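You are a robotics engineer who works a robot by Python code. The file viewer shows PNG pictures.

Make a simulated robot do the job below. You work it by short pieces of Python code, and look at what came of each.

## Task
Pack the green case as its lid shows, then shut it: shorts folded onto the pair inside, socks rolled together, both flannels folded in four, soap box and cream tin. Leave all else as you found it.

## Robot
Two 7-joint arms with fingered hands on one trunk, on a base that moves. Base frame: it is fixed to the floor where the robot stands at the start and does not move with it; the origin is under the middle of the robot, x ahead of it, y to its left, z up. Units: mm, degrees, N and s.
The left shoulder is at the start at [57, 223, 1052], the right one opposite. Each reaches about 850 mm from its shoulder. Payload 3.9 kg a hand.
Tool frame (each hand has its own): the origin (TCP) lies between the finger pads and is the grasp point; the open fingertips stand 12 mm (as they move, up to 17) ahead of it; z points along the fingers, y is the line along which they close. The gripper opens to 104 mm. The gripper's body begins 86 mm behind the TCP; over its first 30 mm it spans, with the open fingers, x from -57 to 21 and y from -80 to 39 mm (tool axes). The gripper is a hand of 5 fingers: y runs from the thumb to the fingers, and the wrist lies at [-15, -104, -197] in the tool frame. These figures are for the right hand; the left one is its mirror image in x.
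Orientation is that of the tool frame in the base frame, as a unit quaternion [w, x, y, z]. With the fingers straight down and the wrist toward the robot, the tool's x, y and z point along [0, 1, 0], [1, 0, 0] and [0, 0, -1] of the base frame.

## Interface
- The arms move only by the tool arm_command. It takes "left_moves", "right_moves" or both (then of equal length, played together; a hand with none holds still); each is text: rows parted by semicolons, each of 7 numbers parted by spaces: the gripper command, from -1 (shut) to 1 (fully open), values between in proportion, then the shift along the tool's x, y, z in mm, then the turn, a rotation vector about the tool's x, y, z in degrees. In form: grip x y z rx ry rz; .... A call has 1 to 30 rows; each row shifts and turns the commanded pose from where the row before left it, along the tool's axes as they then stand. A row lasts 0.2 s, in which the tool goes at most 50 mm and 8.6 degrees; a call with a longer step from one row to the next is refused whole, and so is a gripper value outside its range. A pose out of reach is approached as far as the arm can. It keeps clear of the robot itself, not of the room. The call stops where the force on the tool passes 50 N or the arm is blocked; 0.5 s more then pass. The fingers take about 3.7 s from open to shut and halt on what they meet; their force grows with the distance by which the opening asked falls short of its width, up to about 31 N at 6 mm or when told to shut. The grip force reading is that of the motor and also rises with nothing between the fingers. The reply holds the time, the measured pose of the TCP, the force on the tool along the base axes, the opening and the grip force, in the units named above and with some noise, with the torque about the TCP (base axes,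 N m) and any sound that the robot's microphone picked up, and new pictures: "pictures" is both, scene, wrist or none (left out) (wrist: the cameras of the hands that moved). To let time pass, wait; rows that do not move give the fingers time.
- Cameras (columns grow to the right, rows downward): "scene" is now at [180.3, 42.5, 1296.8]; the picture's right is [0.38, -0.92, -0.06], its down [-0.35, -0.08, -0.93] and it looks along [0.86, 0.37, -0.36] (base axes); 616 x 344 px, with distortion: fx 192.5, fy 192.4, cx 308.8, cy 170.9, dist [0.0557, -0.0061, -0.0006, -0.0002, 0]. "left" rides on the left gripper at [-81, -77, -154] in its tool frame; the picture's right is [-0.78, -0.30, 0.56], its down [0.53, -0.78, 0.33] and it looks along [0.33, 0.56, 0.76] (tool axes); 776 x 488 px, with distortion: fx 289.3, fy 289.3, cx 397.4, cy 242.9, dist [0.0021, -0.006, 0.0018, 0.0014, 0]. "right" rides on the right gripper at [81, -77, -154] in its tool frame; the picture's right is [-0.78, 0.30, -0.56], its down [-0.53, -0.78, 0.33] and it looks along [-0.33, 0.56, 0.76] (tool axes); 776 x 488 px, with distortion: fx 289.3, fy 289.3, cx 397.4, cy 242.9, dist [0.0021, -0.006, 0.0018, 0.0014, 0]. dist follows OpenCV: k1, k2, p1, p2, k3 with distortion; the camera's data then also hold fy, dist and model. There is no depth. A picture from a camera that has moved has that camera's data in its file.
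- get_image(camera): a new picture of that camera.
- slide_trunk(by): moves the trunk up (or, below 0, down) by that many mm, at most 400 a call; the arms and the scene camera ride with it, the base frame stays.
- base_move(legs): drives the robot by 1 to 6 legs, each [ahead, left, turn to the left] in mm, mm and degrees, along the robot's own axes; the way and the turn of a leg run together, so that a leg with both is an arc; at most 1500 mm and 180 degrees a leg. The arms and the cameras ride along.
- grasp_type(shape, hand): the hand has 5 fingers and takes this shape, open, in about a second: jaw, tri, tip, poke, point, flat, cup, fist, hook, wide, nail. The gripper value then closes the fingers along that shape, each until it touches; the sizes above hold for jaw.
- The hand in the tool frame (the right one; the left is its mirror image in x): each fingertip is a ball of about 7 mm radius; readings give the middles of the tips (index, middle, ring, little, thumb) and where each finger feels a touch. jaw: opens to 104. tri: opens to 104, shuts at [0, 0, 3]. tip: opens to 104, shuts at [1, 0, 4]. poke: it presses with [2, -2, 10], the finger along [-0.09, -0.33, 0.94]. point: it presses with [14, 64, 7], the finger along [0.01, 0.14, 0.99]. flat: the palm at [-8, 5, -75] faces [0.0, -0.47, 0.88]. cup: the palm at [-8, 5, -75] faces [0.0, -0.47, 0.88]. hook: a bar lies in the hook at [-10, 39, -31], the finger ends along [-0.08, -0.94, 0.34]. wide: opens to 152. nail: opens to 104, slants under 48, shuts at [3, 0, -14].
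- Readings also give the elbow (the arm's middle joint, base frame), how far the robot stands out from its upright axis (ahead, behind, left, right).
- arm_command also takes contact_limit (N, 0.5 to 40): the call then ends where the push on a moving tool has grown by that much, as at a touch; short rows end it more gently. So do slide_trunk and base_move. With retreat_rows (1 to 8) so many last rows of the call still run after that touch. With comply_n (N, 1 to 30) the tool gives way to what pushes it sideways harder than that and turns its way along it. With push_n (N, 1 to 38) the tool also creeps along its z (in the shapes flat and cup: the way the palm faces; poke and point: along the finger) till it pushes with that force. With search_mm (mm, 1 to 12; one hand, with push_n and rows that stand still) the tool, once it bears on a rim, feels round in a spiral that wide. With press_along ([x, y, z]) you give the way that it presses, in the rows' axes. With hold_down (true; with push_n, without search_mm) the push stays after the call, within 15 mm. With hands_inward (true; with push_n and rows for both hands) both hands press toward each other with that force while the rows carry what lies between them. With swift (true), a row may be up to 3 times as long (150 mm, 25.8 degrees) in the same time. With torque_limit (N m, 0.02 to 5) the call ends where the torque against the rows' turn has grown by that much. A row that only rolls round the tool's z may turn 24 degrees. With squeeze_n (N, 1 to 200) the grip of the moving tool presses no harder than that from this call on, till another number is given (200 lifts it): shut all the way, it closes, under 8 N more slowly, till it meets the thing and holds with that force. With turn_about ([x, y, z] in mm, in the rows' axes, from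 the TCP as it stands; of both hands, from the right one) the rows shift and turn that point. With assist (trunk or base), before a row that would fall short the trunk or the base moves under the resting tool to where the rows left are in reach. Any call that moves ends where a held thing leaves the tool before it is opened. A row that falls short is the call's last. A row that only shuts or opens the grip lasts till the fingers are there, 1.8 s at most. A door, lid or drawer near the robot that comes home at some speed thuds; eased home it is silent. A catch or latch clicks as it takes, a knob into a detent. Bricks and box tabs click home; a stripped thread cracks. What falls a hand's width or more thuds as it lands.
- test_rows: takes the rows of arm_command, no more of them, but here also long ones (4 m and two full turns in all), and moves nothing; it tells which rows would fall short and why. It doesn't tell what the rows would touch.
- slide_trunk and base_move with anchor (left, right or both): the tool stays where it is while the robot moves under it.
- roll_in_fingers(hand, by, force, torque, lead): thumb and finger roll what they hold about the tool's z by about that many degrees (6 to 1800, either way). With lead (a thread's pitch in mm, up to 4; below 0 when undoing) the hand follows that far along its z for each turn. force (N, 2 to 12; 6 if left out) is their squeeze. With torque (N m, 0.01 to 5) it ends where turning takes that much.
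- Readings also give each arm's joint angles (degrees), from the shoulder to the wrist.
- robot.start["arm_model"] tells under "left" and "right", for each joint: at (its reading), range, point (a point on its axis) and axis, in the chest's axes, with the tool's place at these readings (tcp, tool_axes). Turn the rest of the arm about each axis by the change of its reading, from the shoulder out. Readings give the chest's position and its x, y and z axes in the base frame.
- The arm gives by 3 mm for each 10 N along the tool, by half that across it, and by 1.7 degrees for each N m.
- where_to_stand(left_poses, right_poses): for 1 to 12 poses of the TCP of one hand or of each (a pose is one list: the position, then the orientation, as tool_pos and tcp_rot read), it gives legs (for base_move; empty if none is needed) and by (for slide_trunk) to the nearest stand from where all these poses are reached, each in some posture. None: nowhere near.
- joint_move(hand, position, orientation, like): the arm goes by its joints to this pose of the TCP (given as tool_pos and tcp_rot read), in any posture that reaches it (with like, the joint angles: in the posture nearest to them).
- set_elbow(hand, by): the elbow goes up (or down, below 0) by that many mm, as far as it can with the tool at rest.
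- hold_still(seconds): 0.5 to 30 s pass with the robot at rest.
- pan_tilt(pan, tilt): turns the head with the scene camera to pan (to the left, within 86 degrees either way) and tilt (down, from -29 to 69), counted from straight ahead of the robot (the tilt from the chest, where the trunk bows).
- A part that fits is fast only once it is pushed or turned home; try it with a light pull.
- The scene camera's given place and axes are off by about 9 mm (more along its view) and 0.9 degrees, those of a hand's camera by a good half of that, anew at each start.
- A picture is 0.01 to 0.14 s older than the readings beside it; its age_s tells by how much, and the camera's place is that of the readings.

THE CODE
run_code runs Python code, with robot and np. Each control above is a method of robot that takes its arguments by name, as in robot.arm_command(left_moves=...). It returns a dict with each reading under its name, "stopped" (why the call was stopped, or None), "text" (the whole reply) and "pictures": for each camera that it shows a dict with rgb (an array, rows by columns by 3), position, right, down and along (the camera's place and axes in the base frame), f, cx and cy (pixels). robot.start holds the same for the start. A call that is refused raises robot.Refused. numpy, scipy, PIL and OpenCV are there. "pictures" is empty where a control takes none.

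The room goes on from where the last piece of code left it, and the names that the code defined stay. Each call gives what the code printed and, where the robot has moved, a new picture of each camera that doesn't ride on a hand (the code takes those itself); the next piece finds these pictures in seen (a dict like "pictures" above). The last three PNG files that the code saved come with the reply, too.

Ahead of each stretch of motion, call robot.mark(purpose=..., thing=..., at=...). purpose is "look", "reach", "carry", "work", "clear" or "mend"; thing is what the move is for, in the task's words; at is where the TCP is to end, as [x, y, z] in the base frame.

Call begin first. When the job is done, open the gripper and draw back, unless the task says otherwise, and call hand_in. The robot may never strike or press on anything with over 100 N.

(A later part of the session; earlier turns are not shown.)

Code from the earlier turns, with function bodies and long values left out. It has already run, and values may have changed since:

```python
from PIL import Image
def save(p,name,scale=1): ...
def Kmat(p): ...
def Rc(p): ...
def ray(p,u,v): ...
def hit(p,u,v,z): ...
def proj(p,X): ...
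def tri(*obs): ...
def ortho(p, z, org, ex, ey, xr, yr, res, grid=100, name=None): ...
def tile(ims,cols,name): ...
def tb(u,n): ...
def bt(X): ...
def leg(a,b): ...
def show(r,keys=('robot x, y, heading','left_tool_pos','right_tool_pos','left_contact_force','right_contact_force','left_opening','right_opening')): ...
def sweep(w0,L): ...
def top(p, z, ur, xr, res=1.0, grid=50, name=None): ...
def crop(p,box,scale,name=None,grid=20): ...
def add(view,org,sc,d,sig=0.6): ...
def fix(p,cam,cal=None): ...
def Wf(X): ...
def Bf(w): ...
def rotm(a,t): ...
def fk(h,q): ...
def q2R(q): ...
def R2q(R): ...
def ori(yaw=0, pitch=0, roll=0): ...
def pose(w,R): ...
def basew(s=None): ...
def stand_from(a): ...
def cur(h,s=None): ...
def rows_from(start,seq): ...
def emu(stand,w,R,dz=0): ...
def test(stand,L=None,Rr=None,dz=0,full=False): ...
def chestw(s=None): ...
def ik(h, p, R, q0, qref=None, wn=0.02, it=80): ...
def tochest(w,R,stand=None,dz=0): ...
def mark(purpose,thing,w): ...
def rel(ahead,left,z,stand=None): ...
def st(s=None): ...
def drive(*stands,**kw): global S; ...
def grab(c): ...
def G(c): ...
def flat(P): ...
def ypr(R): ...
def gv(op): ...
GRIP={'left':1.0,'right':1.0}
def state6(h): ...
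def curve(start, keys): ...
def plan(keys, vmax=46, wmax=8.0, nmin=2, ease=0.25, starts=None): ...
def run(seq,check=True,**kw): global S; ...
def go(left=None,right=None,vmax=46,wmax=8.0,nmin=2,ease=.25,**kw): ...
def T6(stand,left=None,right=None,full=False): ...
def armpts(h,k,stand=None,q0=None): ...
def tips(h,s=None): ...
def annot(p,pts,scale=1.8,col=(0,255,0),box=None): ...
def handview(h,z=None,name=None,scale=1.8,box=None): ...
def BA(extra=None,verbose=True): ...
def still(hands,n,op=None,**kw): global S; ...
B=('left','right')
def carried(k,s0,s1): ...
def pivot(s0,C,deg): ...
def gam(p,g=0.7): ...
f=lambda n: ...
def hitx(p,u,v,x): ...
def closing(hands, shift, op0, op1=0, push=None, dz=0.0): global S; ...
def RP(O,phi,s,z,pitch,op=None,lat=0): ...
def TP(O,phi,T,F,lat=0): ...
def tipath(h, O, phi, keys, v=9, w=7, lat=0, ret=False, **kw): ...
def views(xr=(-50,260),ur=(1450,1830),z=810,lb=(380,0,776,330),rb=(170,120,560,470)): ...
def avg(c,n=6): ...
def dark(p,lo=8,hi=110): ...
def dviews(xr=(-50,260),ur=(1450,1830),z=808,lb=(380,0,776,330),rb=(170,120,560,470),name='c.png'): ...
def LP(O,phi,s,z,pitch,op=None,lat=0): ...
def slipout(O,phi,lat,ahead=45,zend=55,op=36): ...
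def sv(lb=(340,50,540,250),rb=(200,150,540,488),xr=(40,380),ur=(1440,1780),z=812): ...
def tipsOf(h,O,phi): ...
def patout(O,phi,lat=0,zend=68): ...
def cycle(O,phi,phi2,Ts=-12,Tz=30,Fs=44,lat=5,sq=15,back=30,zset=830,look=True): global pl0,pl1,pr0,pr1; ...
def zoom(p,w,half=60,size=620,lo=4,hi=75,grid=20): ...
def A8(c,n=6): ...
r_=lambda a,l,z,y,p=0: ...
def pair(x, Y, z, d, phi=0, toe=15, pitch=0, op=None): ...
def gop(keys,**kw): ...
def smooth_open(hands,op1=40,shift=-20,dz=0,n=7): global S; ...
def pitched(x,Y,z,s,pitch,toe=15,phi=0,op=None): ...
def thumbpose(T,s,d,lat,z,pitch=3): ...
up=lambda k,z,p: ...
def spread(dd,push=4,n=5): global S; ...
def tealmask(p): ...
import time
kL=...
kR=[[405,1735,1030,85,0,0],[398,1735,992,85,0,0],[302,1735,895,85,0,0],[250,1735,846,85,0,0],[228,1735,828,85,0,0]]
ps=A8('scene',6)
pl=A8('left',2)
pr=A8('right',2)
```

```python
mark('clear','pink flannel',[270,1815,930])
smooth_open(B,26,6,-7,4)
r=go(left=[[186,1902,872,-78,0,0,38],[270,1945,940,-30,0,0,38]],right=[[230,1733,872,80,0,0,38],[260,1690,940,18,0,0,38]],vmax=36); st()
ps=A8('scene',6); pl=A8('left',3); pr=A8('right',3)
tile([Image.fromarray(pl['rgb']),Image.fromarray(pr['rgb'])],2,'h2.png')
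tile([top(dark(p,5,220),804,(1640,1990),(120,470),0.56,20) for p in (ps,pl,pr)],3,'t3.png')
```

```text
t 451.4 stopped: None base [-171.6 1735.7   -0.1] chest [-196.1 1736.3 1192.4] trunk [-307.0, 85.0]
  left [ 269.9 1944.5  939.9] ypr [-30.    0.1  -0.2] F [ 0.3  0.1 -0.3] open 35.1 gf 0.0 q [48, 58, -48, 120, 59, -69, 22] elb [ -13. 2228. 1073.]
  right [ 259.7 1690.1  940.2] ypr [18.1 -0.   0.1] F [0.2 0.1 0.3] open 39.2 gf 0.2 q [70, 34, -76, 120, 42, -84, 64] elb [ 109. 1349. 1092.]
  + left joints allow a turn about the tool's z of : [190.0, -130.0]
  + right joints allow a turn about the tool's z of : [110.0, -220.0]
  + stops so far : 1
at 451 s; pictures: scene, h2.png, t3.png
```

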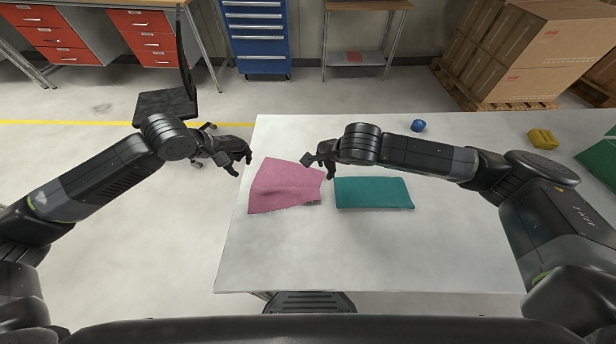

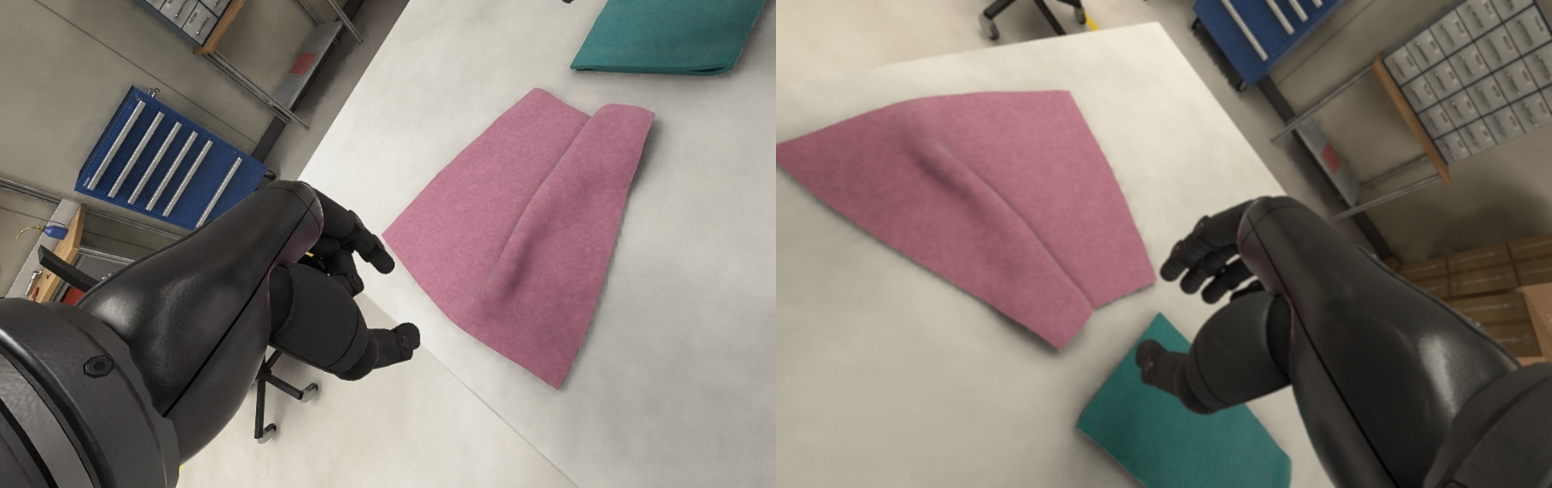

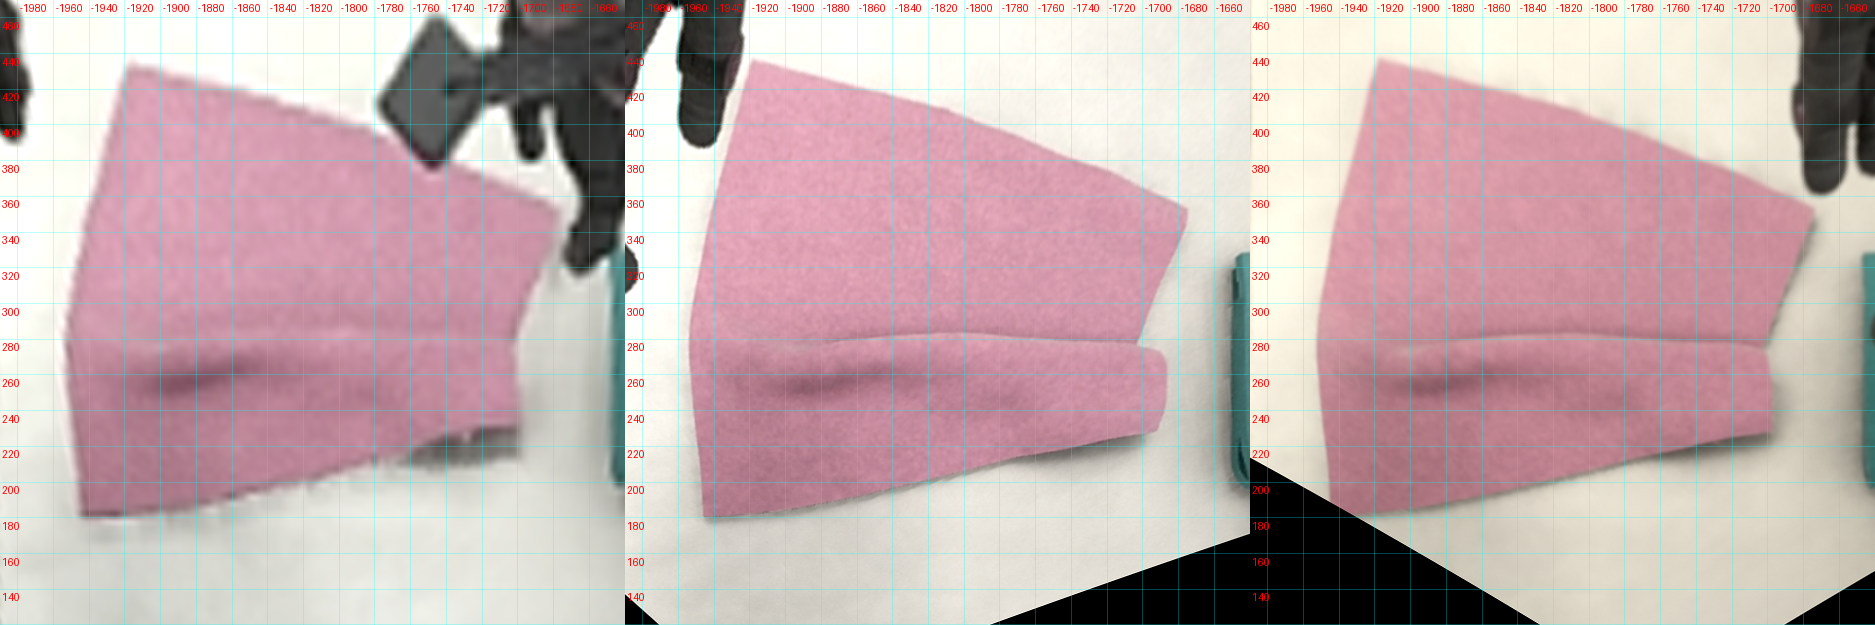

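```python
import cv2
def outline(p,z,Yr,xr,kind,res=0.5):
    im=np.array(top(p,z,Yr,xr,res,0).convert('RGB')).astype(int)
    m=((im[...,0]-im[...,1]>22)&(im[...,2]-im[...,1]>4)) if kind=='pink' else ((im[...,1]-im[...,0]>18)&(im[...,2]-im[...,0]>12))
    m=cv2.morphologyEx(m.astype(np.uint8),cv2.MORPH_OPEN,np.ones((3,3)))
    cs,_=cv2.findContours(m,cv2.RETR_EXTERNAL,cv2.CHAIN_APPROX_NONE); c=max(cs,key=cv2.contourArea)[:,0,:].astype(float)
    return np.stack([xr[1]-(c[:,1]+.5)*res,Yr[1]-(c[:,0]+.5)*res],1)
c=outline(pl,803,(1655,1990),(120,470),'pink')
def edge(c,a,b):
    i=np.argmin(np.linalg.norm(c-a,axis=1)); j=np.argmin(np.linalg.norm(c-b,axis=1)); n=len(c)
    idx=np.arange(i,i+(j-i)%n+1)%n if (j-i)%n<n/2 else np.arange(i,i-(i-j)%n-1,-1)%n
    e=c[idx][np.linspace(0,len(idx)-1,14).astype(int)]; s=np.r_[0,np.cumsum(np.linalg.norm(np.diff(e,axis=0),axis=1))]
    return e,s
for a,b in (((180,1945),(226,1692)),((436,1918),(353,1675)),((180,1945),(436,1918))):
    e,s=edge(c,np.array(a),np.array(b)); f=lambda t:np.array([np.interp(t,s,e[:,0]),np.interp(t,s,e[:,1])])
    d=f(160)-f(100); print(e[0],e[-1],round(s[-1],1),'at129',f(129).round(1),'dir',np.degrees(np.arctan2(d[1],d[0])).round(1))
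L=[[378,1801,880,-108,0,0],[378,1801,815,-108,0,0],[412,1812,815,-92,0,0],[412,1790,960,-90,0,0],[412,1880,832,-90,30,0]]
R=[[226,1822,880,100,0,-8],[226,1822,815,100,0,-8],[204,1815,815,90,0,-8],[204,1790,960,90,0,0],[204,1880,832,90,-30,0]]
print(T6(None,L,R,True))
for h,K in (('left',L),('right',R)):
    for k in K: print(h,armpts(h,k))
```

```text
[ 181.2 1945.2] [ 228.8 1693.2] 256.8 at129 [ 202.1 1818.2] dir -76.1
[ 436.2 1917.8] [ 352.2 1675.2] 257.6 at129 [ 402.4 1793.4] dir -109.5
[ 181.2 1945.2] [ 436.2 1917.8] 259.9 at129 [ 309.6 1950.1] dir -9.0
left hand would fall short: row 5 (row 5: the arm is stretched; short by 13.0 mm and 2.0 degrees; the last pose is in reach with the trunk moved by -100.0 mm; with assist the robot looks for a place from which the rows are in reac
left (array([ 66.,  10., -48.,  45.,  83., -91., -83.]), np.float64(0.0), array([[ 141., 2002., 1063.],
       [ 425., 1896., 1077.],
       [ 414., 1864., 1033.]]))
left (array([ 63.,   7., -47.,  35.,  80., -86., -91.]), np.float64(0.0), array([[ 136., 1982., 1047.],
       [ 425., 1896., 1012.],
       [ 414., 1864.,  968.]]))
left (array([ 64.,   7., -45.,  32.,  79., -78., -82.]), np.float64(0.0), array([[ 138., 1985., 1052.],
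       [ 431., 1916., 1012.],
       [ 429., 1883.,  968.]]))
left (array([ 72.,  11., -47.,  49.,  82., -87., -61.]), np.float64(0.0), array([[ 153., 2008., 1096.],
       [ 427., 1895., 1157.],
       [ 427., 1861., 1113.]]))
left (array([  63.,   12.,  -23.,   13.,   93.,  -89., -108.]), np.float64(7.9), array([[ 135., 2021., 1056.],
       [ 417., 2067.,  955.],
       [ 418., 2017.,  933.]]))
right (array([ 63.,  17., -74.,  96.,  75., -62., -32.]), np.float64(0.0), array([[ 126., 1435., 1043.],
       [ 232., 1717., 1077.],
       [ 232., 1751., 1034.]]))
right (array([ 58.,  17., -79.,  90.,  73., -55., -37.]), np.float64(0.0), array([[ 114., 1438., 1020.],
       [ 232., 1717., 1012.],
       [ 232., 1751.,  969.]]))
right (array([ 64.,  20., -90.,  99.,  62., -48., -12.]), np.float64(0.0), array([[ 122., 1417., 1047.],
       [ 191., 1711., 1012.],
       [ 197., 1744.,  969.]]))
right (array([ 67.,  22., -66., 105.,  79., -72., -14.]), np.float64(0.0), array([[ 130., 1410., 1068.],
       [ 219., 1686., 1157.],
       [ 219., 1719., 1113.]]))
right (array([ 67., -11., -84.,  67.,  65., -84., -13.]), np.float64(0.0), array([[ 133., 1598., 1061.],
       [ 219., 1888., 1055.],
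       [ 219., 1895., 1000.]]))
at 451 s; pictures: scene
```

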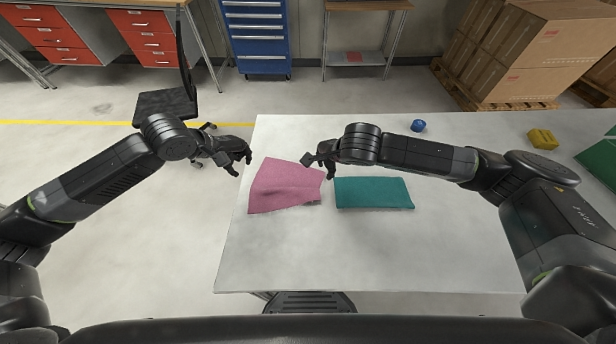

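```python
mark('reach','pink flannel',[377,1802,815])
S=robot.grasp_type(shape='jaw',hand='left'); GRIP['left']=1.0
r=go(left=[[340,1872,905,-75,0,0,39],[377,1804,858,-108,0,0,39],[377,1802.4,817,-109,0,0,39]],right=[[236,1760,905,65,0,-3,39],[224,1822,858,102,0,-6,39],[226,1824,817.5,103.5,0,-6,39]],vmax=36); st()
still(B,4,push_n=3); st()
pl=A8('left',2); pr=A8('right',2); ps=A8('scene',3)
tile([Image.fromarray(pl['rgb']),Image.fromarray(pr['rgb'])],2,'h2.png')
print(np.round(tips('left'))); print(np.round(tips('right')))
```

```text
t 456.3 stopped: None base [-171.6 1735.7   -0.1] chest [-194.7 1735.6 1192.5] trunk [-307.0, 85.0]
  left [ 377.4 1803.   816.3] ypr [-109.    -0.2    0. ] F [ 0.3 -0.1  0.2] open 40.2 gf 0.0 q [65, 9, -58, 37, 91, -83, -91] elb [ 139. 1994. 1058.]
  right [ 227.  1823.8  817.5] ypr [103.9  -0.   -6.1] F [-0.2 -0.4  0.5] open 39.7 gf 0.1 q [67, 16, -88, 87, 85, -50, -41] elb [ 134. 1441. 1058.]
  + left joints allow a turn about the tool's z of : [10.0, -110.0]
  + right joints allow a turn about the tool's z of : [140.0, -90.0]
  + stops so far : 1
t 457.7 stopped: None base [-171.6 1735.7   -0.1] chest [-195.4 1735.5 1192.6] trunk [-307.0, 85.0]
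  left [ 377.8 1802.2  815.1] ypr [-108.8   -0.1    0.1] F [0.4 0.7 3.4] open 37.0 gf 0.0 q [66, 9, -58, 36, 91, -83, -91] elb [ 140. 1993. 1058.]
  right [ 226.7 1824.4  815.7] ypr [103.9  -0.   -6.1] F [ 0.  -0.6  3. ] open 37.3 gf 0.0 q [66, 16, -88, 87, 85, -50, -42] elb [ 134. 1442. 1057.]
  + left_mean force : [0.08, -0.38, 2.01]
  + right_mean force : [-0.29, 0.34, 1.5]
  + left joints allow a turn about the tool's z of : [10.0, -110.0]
  + right joints allow a turn about the tool's z of : [140.0, -90.0]
  + stops so far : 1
[[ 363. 1778.  811.]
 [ 378. 1775.  812.]
 [ 394. 1768.  815.]
 [ 408. 1761.  827.]
 [ 386. 1829.  812.]]
[[ 215. 1849.  811.]
 [ 232. 1852.  813.]
 [ 247. 1857.  819.]
 [ 260. 1862.  832.]
 [ 234. 1798.  813.]]
at 458 s; pictures: scene, h2.png
```

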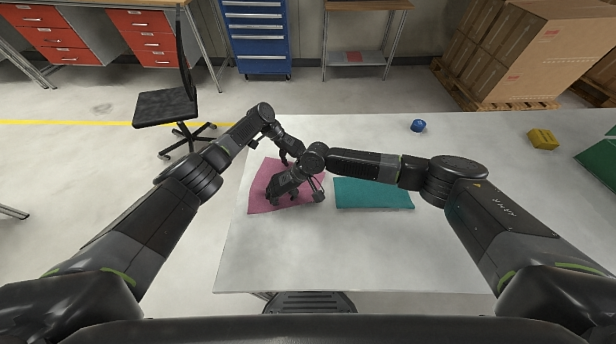

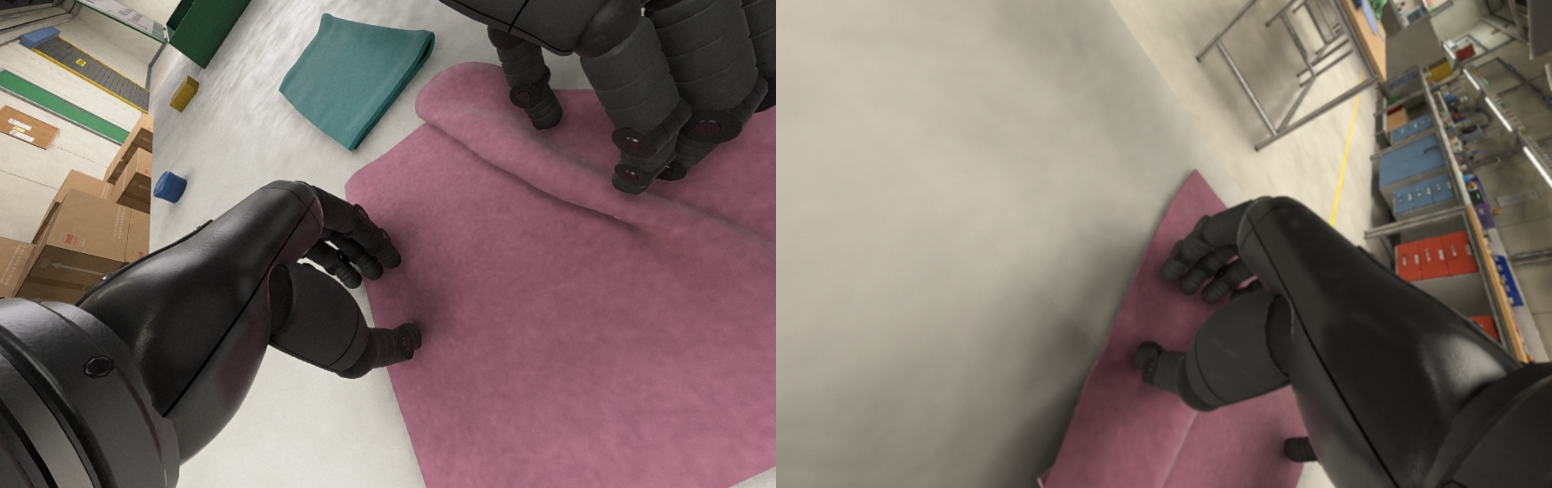

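```python
mark('work','pink flannel',[177,1815,815])
zl=cur('left')[0][2]; zr=cur('right')[0][2]
r=go(left=[[382,1813,zl,-91,0,0]],right=[[178,1816,zr,89,0,-4]],vmax=10,wmax=3.5,push_n=3); st()
pl=A8('left',2); pr=A8('right',2); ps=A8('scene',5)
tile([Image.fromarray(pl['rgb']),Image.fromarray(pr['rgb'])],2,'h2.png')
tile([top(dark(p,5,220),804,(1640,1990),(100,450),0.56,20) for p in (ps,pl,pr)],3,'t3.png')
print(np.round(tips('left'))[[0,1,4]]); print(np.round(tips('right'))[[0,1,4]])
```

```text
t 459.6 stopped: None base [-171.6 1735.7   -0.1] chest [-195.7 1735.5 1192.5] trunk [-307.0, 85.0]
  left [ 381.5 1813.1  814.1] ypr [-91.3  -0.2  -0.2] F [-0.2 -0.4  2.7] open 29.2 gf 1.8 q [60, 16, -56, 51, 87, -74, -71] elb [ 121. 2036. 1036.]
  right [ 177.9 1816.   814.1] ypr [88.6  0.3 -4.1] F [0.1 0.3 2.8] open 34.0 gf 4.9 q [63, 21, -90, 102, 62, -48, -8] elb [ 119. 1414. 1043.]
  + left joints allow a turn about the tool's z of : [20.0, -190.0]
  + right joints allow a turn about the tool's z of : [110.0, -170.0]
  + stops so far : 1
[[ 376. 1793.  811.]
 [ 392. 1792.  810.]
 [ 382. 1831.  812.]]
[[ 173. 1836.  811.]
 [ 190. 1840.  812.]
 [ 176. 1801.  813.]]
at 460 s; pictures: scene, h2.png, t3.png
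```

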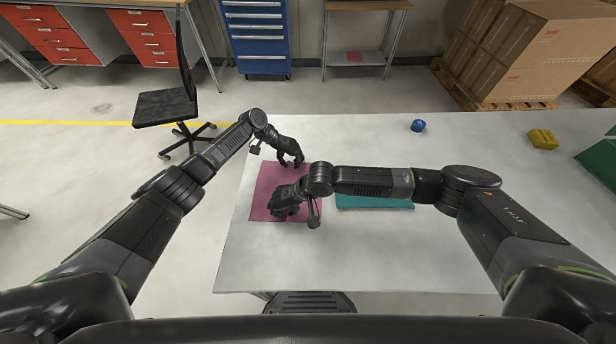

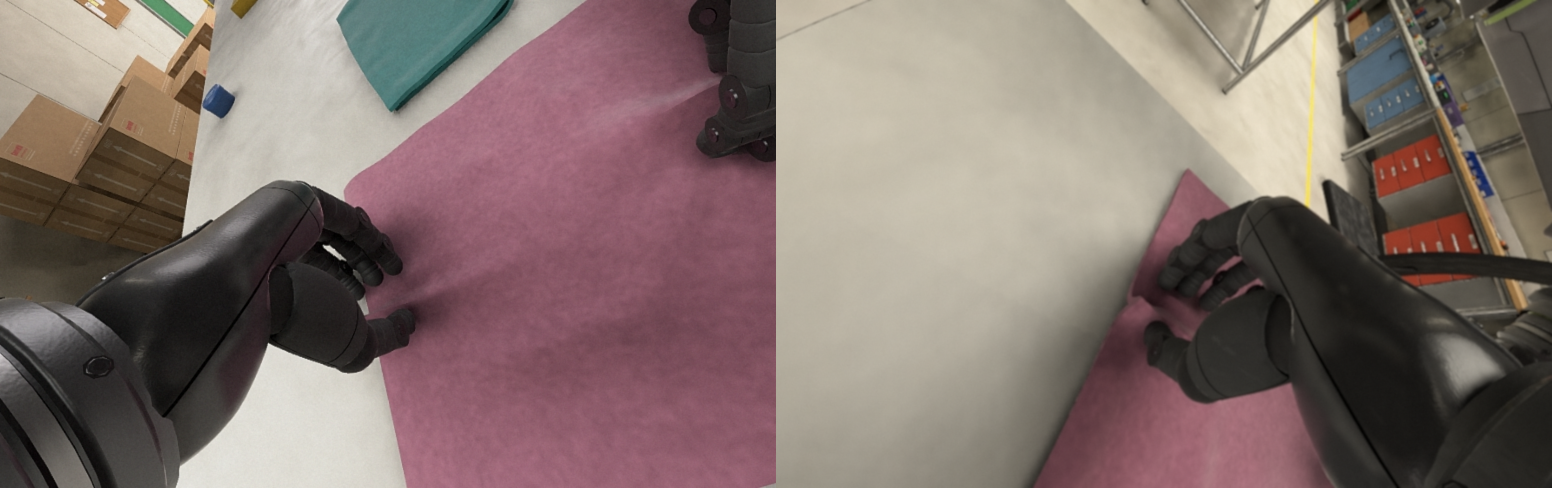

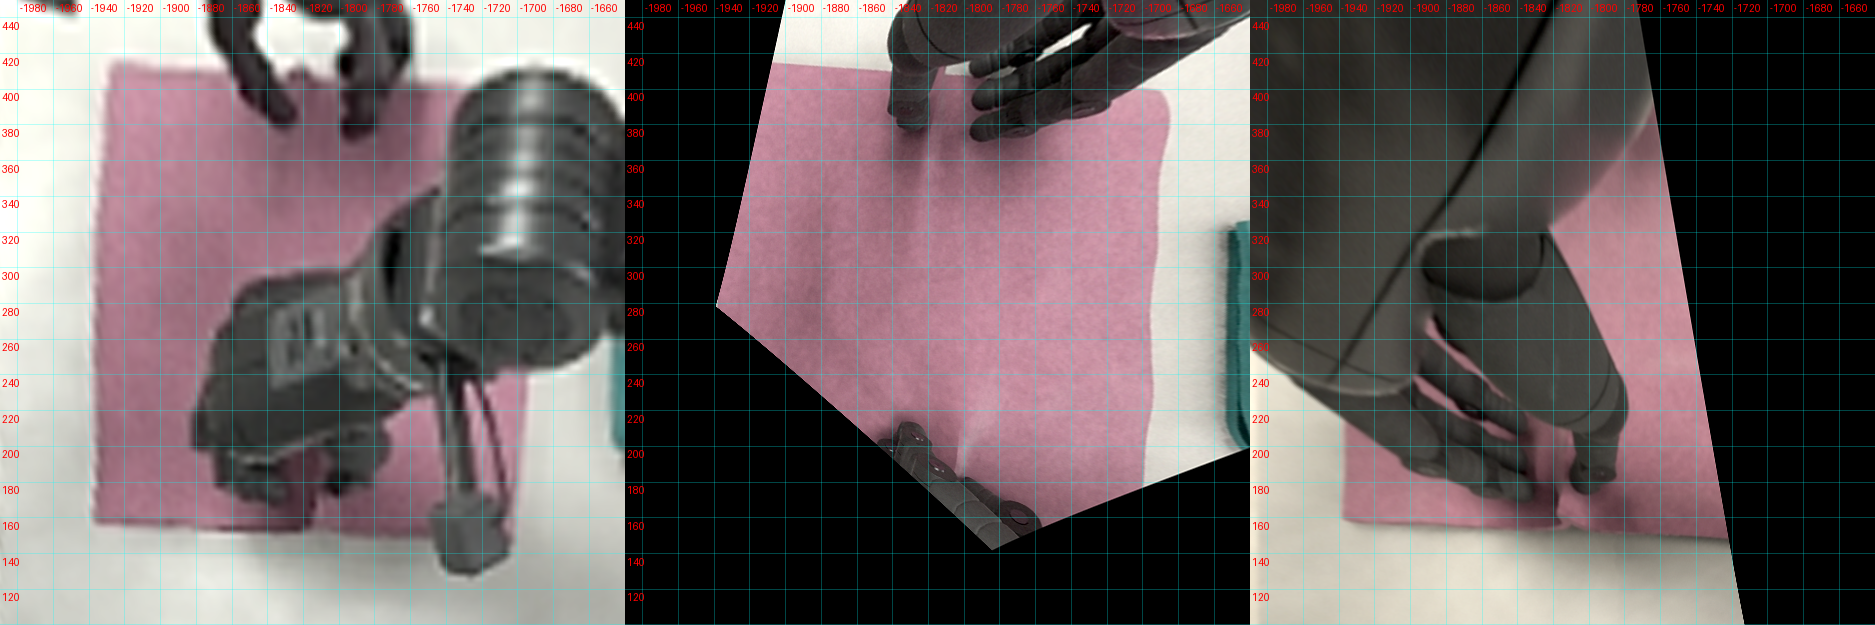

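```python
still(B,2,op=0,push_n=5); st()
def pairx(Y,z,pitch=0,xl=381,xr=178):
    return {'left':[xl,Y,z,-90,-pitch,0],'right':[xr,Y,z,90,pitch,0]}
mark('work','pink flannel',[280,1890,958])
k0={'left':[381.5,1815,860,-91,0,0],'right':[178,1818,860,89,0,-3]}
r=gop([k0,pairx(1850,945),pairx(1895,960)],vmax=30); st()
time.sleep(1)
ps=A8('scene',3); pl=A8('left',2); pr=A8('right',2)
tile([Image.fromarray(pl['rgb']),Image.fromarray(pr['rgb']),zoom(ps,[280,1895,900],45,700,10,200,10)],2,'h2.png')
K=[pairx(1885,926,5),pairx(1830,876,19),pairx(1775,832,30)]
print(T6(None,[k['left'] for k in K],[k['right'] for k in K],True))
for k in K: print(armpts('right',k['right']),armpts('left',k['left']))
```

```text
t 461.7 stopped: stopped in row 2 (right hand): the held thing left the tool; the commanded pose is now the measured one base [-171.6 1735.7   -0.1] chest [-195.8 1735.8 1192.5] trunk [-307.0, 84.0]
  left [ 381.8 1813.7  815. ] ypr [-91.1  -0.1  -0.2] F [-1.   0.7  3.7] open 3.2 gf 31.2 q [60, 16, -56, 51, 87, -74, -70] elb [ 120. 2036. 1036.]
  right [ 179.2 1816.6  815.9] ypr [88.6  0.5 -4.2] F [1.3 0.8 4.3] open 0.0 gf 0.0 q [63, 21, -90, 102, 62, -48, -8] elb [ 119. 1414. 1044.]
  + left_mean force : [-0.44, -0.6, 5.74]
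  + right_mean force : [0.15, 0.2, 5.81]
  + left joints allow a turn about the tool's z of : [20.0, -190.0]
  + right joints allow a turn about the tool's z of : [110.0, -170.0]
  + stops so far : 1
  + stopped in row 2 (right hand) : the held thing left the tool; the commanded pose is now the measured one
t 464.3 stopped: None base [-171.6 1735.7   -0.1] chest [-194.8 1736.7 1192.5] trunk [-307.0, 84.0]
  left [ 380.7 1895.6  958.5] ypr [-90.4   0.1  -0.1] F [ 0.   0.2 -0.5] open 0.8 gf 31.3 q [69, 29, -51, 64, 93, -88, -62] elb [ 118. 2105. 1092.]
  right [ 177.3 1895.2  958.2] ypr [90.2 -0.2  0.1] F [0.2 0.1 0.6] open 0.0 gf 2.9 q [78, 7, -81, 98, 79, -61, -2] elb [ 162. 1491. 1118.]
  + left joints allow a turn about the tool's z of : [50.0, -230.0]
  + right joints allow a turn about the tool's z of : [130.0, -100.0]
  + stops so far : 1
every row is in reach
(array([ 72.,  12., -82., 100.,  75., -54.,  -5.]), np.float64(0.0), array([[ 152., 1465., 1086.],
       [ 193., 1764., 1113.],
       [ 193., 1801., 1073.]])) (array([ 68.,  27., -55.,  64.,  89., -86., -61.]), np.float64(0.0), array([[ 123., 2094., 1084.],
       [ 396., 1972., 1132.],
       [ 396., 1943., 1085.]]))
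(array([ 59.,  28., -80., 105.,  81., -38., -25.]), np.float64(0.0), array([[  98., 1379., 1032.],
       [ 193., 1667., 1029.],
       [ 193., 1713.,  998.]])) (array([ 70.,  16., -65.,  59.,  77., -84., -53.]), np.float64(0.0), array([[ 144., 2032., 1082.],
       [ 396., 1865., 1097.],
       [ 396., 1848., 1044.]]))
(array([ 37.,  35., -63., 102., 100., -39., -60.]), np.float64(0.0), array([[  14., 1342.,  968.],
       [ 193., 1586.,  951.],
       [ 193., 1637.,  929.]])) (array([ 71.,   1., -73.,  43.,  69., -82., -51.]), np.float64(0.0), array([[ 153., 1946., 1084.],
       [ 396., 1767., 1055.],
       [ 396., 1760., 1001.]]))
at 465 s; pictures: scene, h2.png
```

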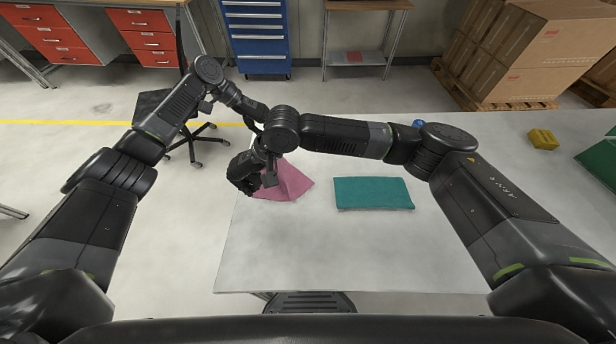

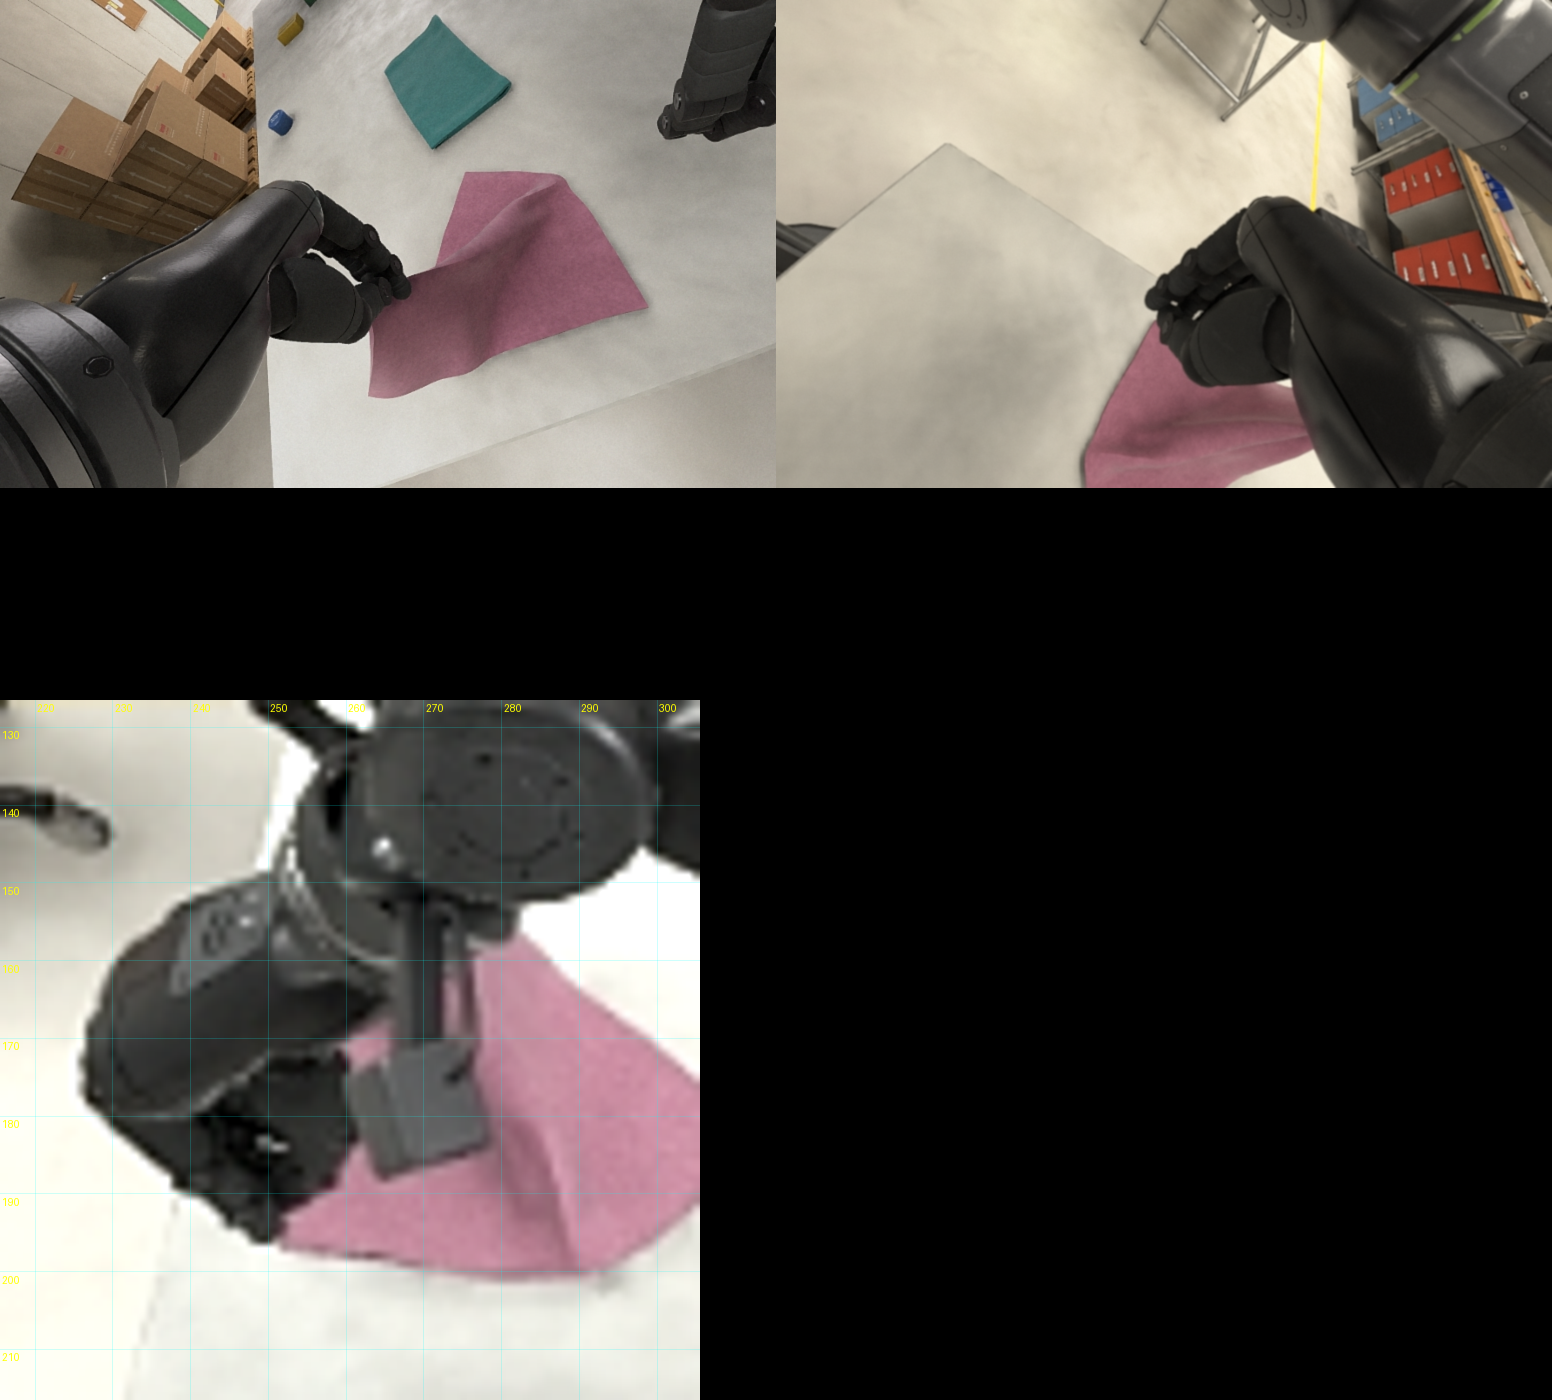

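```python
pl=A8('left',4); pr=A8('right',4); ps=A8('scene',6)
tile([top(dark(p,5,220),804,(1660,1980),(160,440),0.52,20) for p in (ps,pl,pr)],3,'t3.png')
crop(dark(pl,20,190),(420,150,670,330),5,grid=20).save('z2.png')
print(S['right_fingertips'],S['left_fingertips'])
```

```text
[[8.4, 4.9, 5.5], [-11.1, -2.3, 2.4], [-27.4, 2.1, -0.2], [-42.9, 5.2, -12.0], [0.2, 0.1, -1.4]] [[-6.8, 0.5, 0.8], [11.7, 13.5, 5.8], [27.4, 1.9, 0.3], [42.9, 4.8, -11.9], [1.5, 7.6, -2.9]]
at 465 s; pictures: t3.png, z2.png
```

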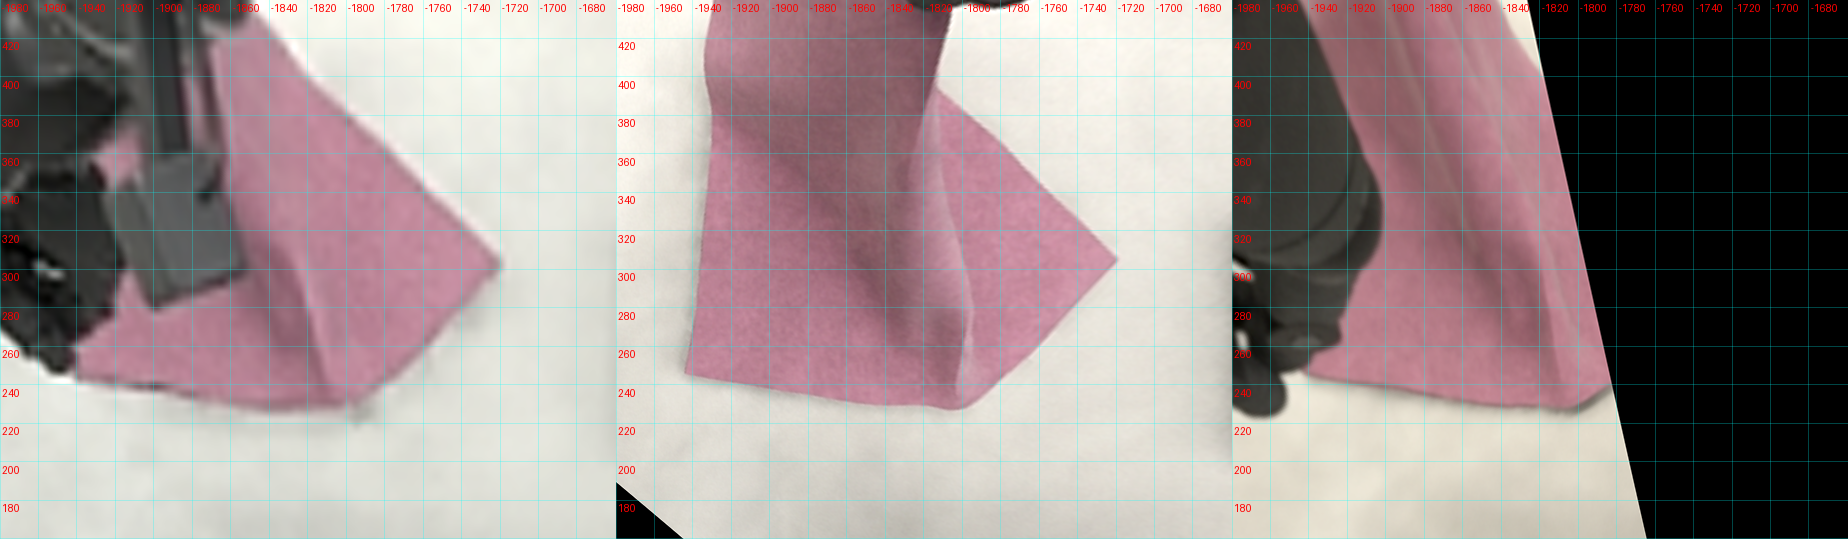

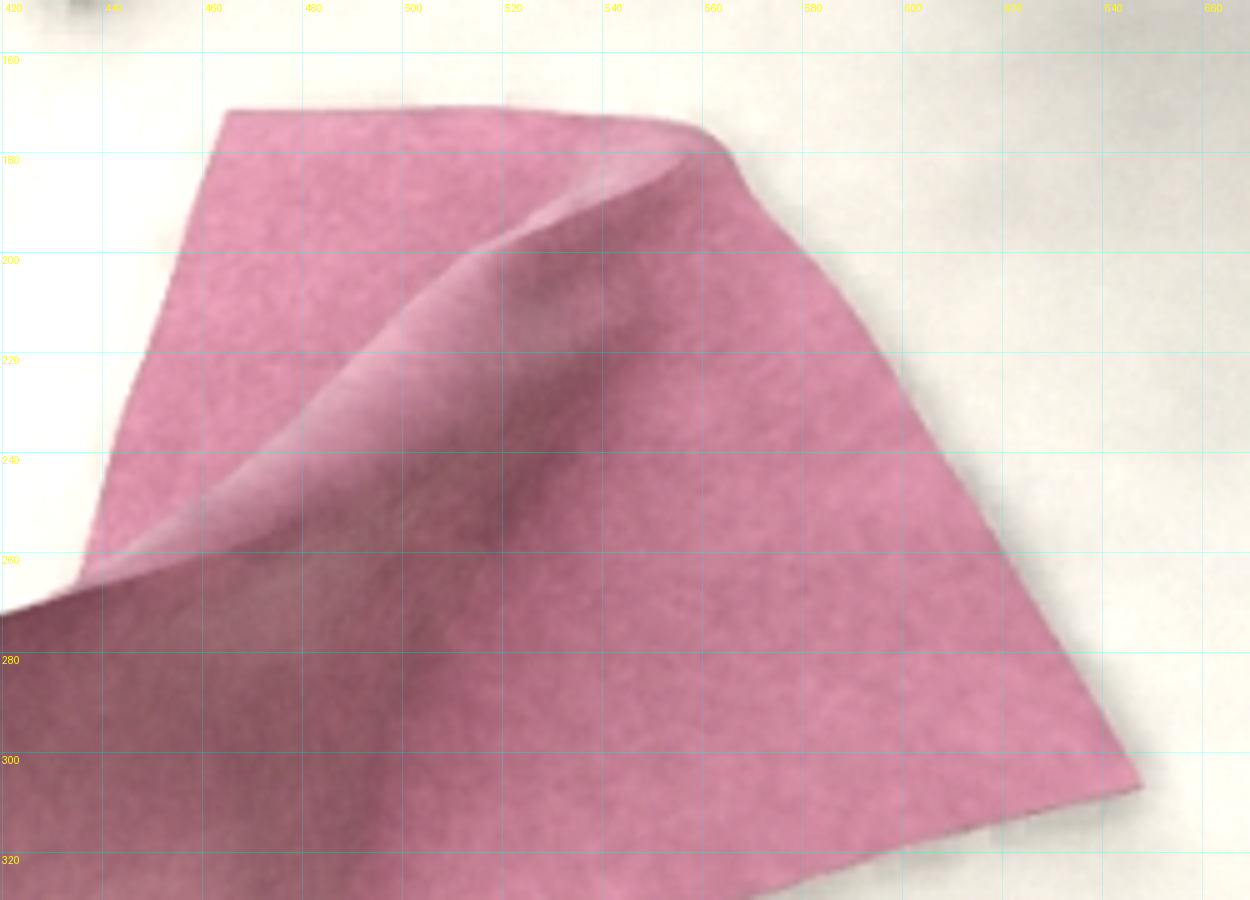

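```python
mark('mend','pink flannel',[262,1826,815])
r=go(right=[[225,1850,905,95,0,-3,53],[259,1827,850,98,0,-4,53],[262,1826,818,98.5,0,-4,53]],vmax=26)
still(('right',),4,push_n=5); st()
p1=A8('right',2); l1=A8('left',2)
still(('right',),2,op=0,push_n=5); st(); print(S['right_fingertips'])
p2=A8('right',2); l2=A8('left',2)
c=[262,1826,812]
tile([zoom(p1,c,110,600,20,190,0),zoom(p2,c,110,600,20,190,0),zoom(l1,c,90,600,20,190,0),zoom(l2,c,90,600,20,190,0)],2,'z3.png')
```

```text
t 468.4 stopped: None base [-171.6 1735.7   -0.1] chest [-195.2 1736.3 1192.6] trunk [-307.0, 84.0]
  left [ 380.6 1895.4  958.2] ypr [-90.4  -0.   -0.1] F [ 0.   0.  -0.6] open 0.8 gf 30.9 q [69, 29, -51, 64, 93, -88, -62] elb [ 118. 2105. 1092.]
  right [ 262.1 1826.8  815.4] ypr [98.3  0.2 -4.1] F [ 0.5 -0.4  4.1] open 53.2 gf 0.0 q [65, 13, -84, 79, 86, -52, -42] elb [ 134. 1457. 1050.]
  + left_mean force : [0.04, -0.01, -0.55]
  + right_mean force : [-0.32, 0.15, 2.63]
  + right joints allow a turn about the tool's z of : [140.0, -70.0]
  + stops so far : 1
t 471.7 stopped: None base [-171.6 1735.7   -0.1] chest [-195.  1736.4 1192.6] trunk [-307.0, 84.0]
  left [ 380.5 1895.3  958. ] ypr [-90.4  -0.1  -0.2] F [-0.8 -0.5 -1.4] open 0.8 gf 30.5 q [69, 29, -51, 64, 93, -88, -62] elb [ 118. 2105. 1092.]
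  right [ 262.7 1826.9  816.2] ypr [98.3  0.2 -4.2] F [0.9 0.1 4.7] open 0.0 gf 30.8 q [65, 13, -84, 79, 86, -52, -42] elb [ 134. 1457. 1051.]
  + left_mean force : [0.29, 0.69, -1.3]
  + right_mean force : [-0.57, -0.7, 4.68]
  + right joints allow a turn about the tool's z of : [140.0, -70.0]
  + stops so far : 1
[[6.4, 4.1, 5.7], [-11.6, 3.5, 5.4], [-26.3, 0.1, 0.0], [-41.6, 2.2, -11.9], [0.1, -9.8, 4.0]]
at 472 s; pictures: scene, z3.png
```

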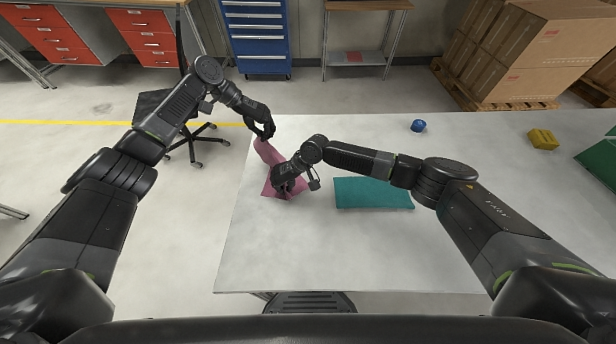

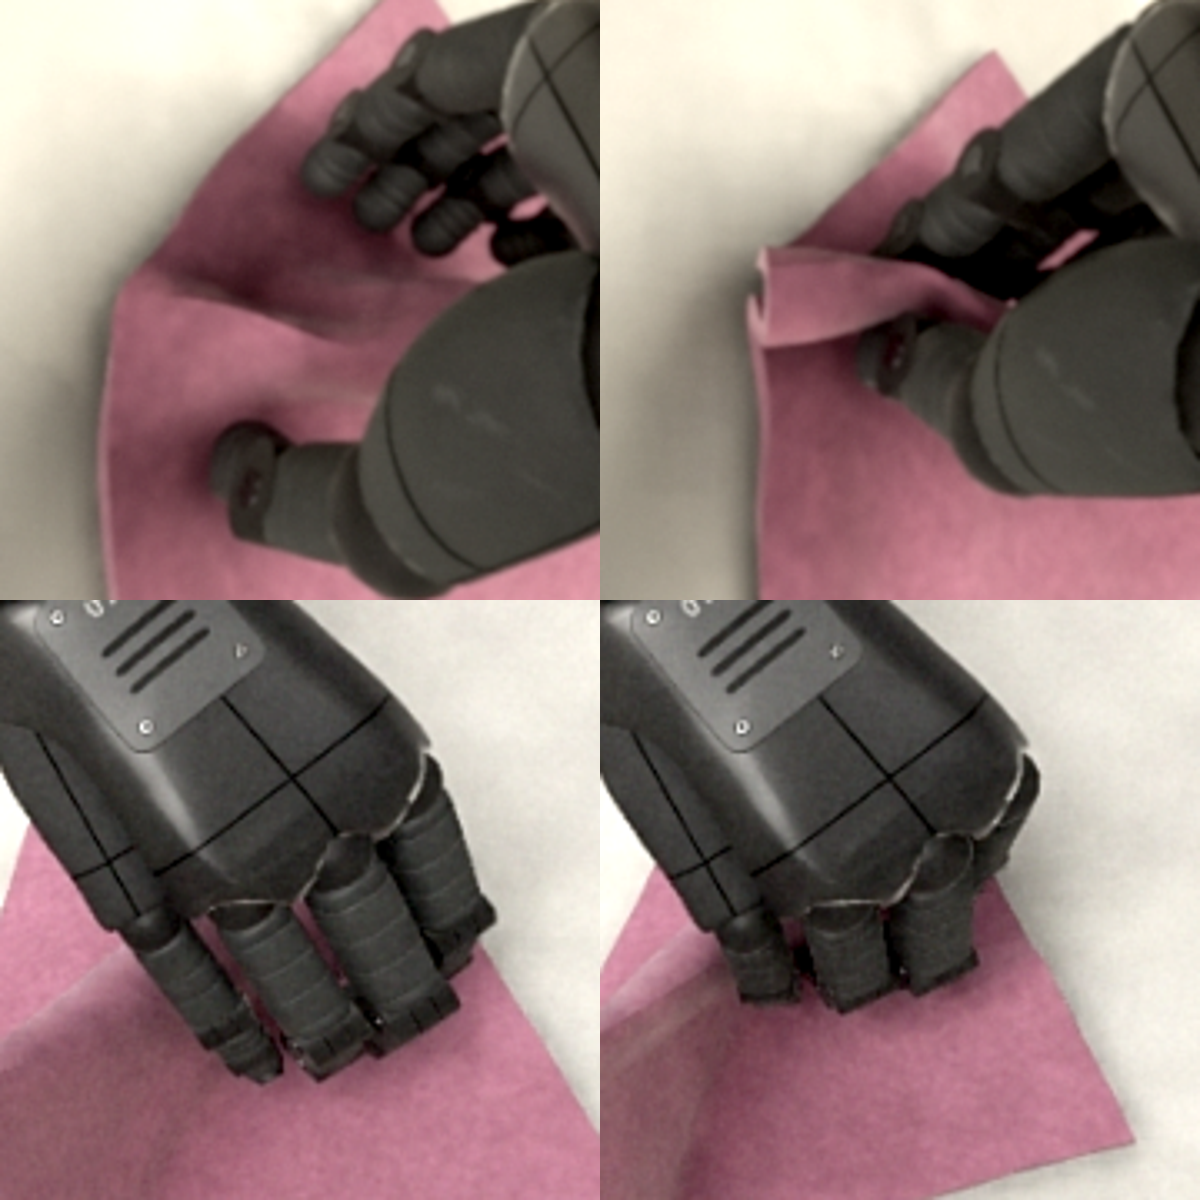

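```python
mark('work','pink flannel',[188,1895,942])
r=go(right=[[235,1848,865,95,0,-2],[188,1895,942,90,0,0]],vmax=28); st()
time.sleep(1)
ps=A8('scene',3); pl=A8('left',2); pr=A8('right',2)
tile([Image.fromarray(dark(pl,10,210)['rgb']),Image.fromarray(dark(pr,10,210)['rgb']),zoom(ps,[280,1895,900],45,700,10,200,10)],2,'h2.png')
```

```text
t 473.8 stopped: None base [-171.6 1735.7   -0.1] chest [-194.8 1736.7 1193.4] trunk [-307.0, 84.0]
  left [ 380.3 1895.   958.3] ypr [-90.1   0.1  -0.1] F [-2.8  0.  -0.1] open 0.8 gf 31.0 q [69, 29, -51, 65, 93, -88, -62] elb [ 118. 2106. 1092.]
  right [ 188.1 1894.2  939.4] ypr [90.  -0.2  0.1] F [ 3.7 -0.3 -0.2] open 0.0 gf 31.4 q [76, 7, -82, 95, 78, -60, -5] elb [ 159. 1491. 1108.]
  + right joints allow a turn about the tool's z of : [130.0, -90.0]
  + stops so far : 1
at 475 s; pictures: scene, h2.png
```

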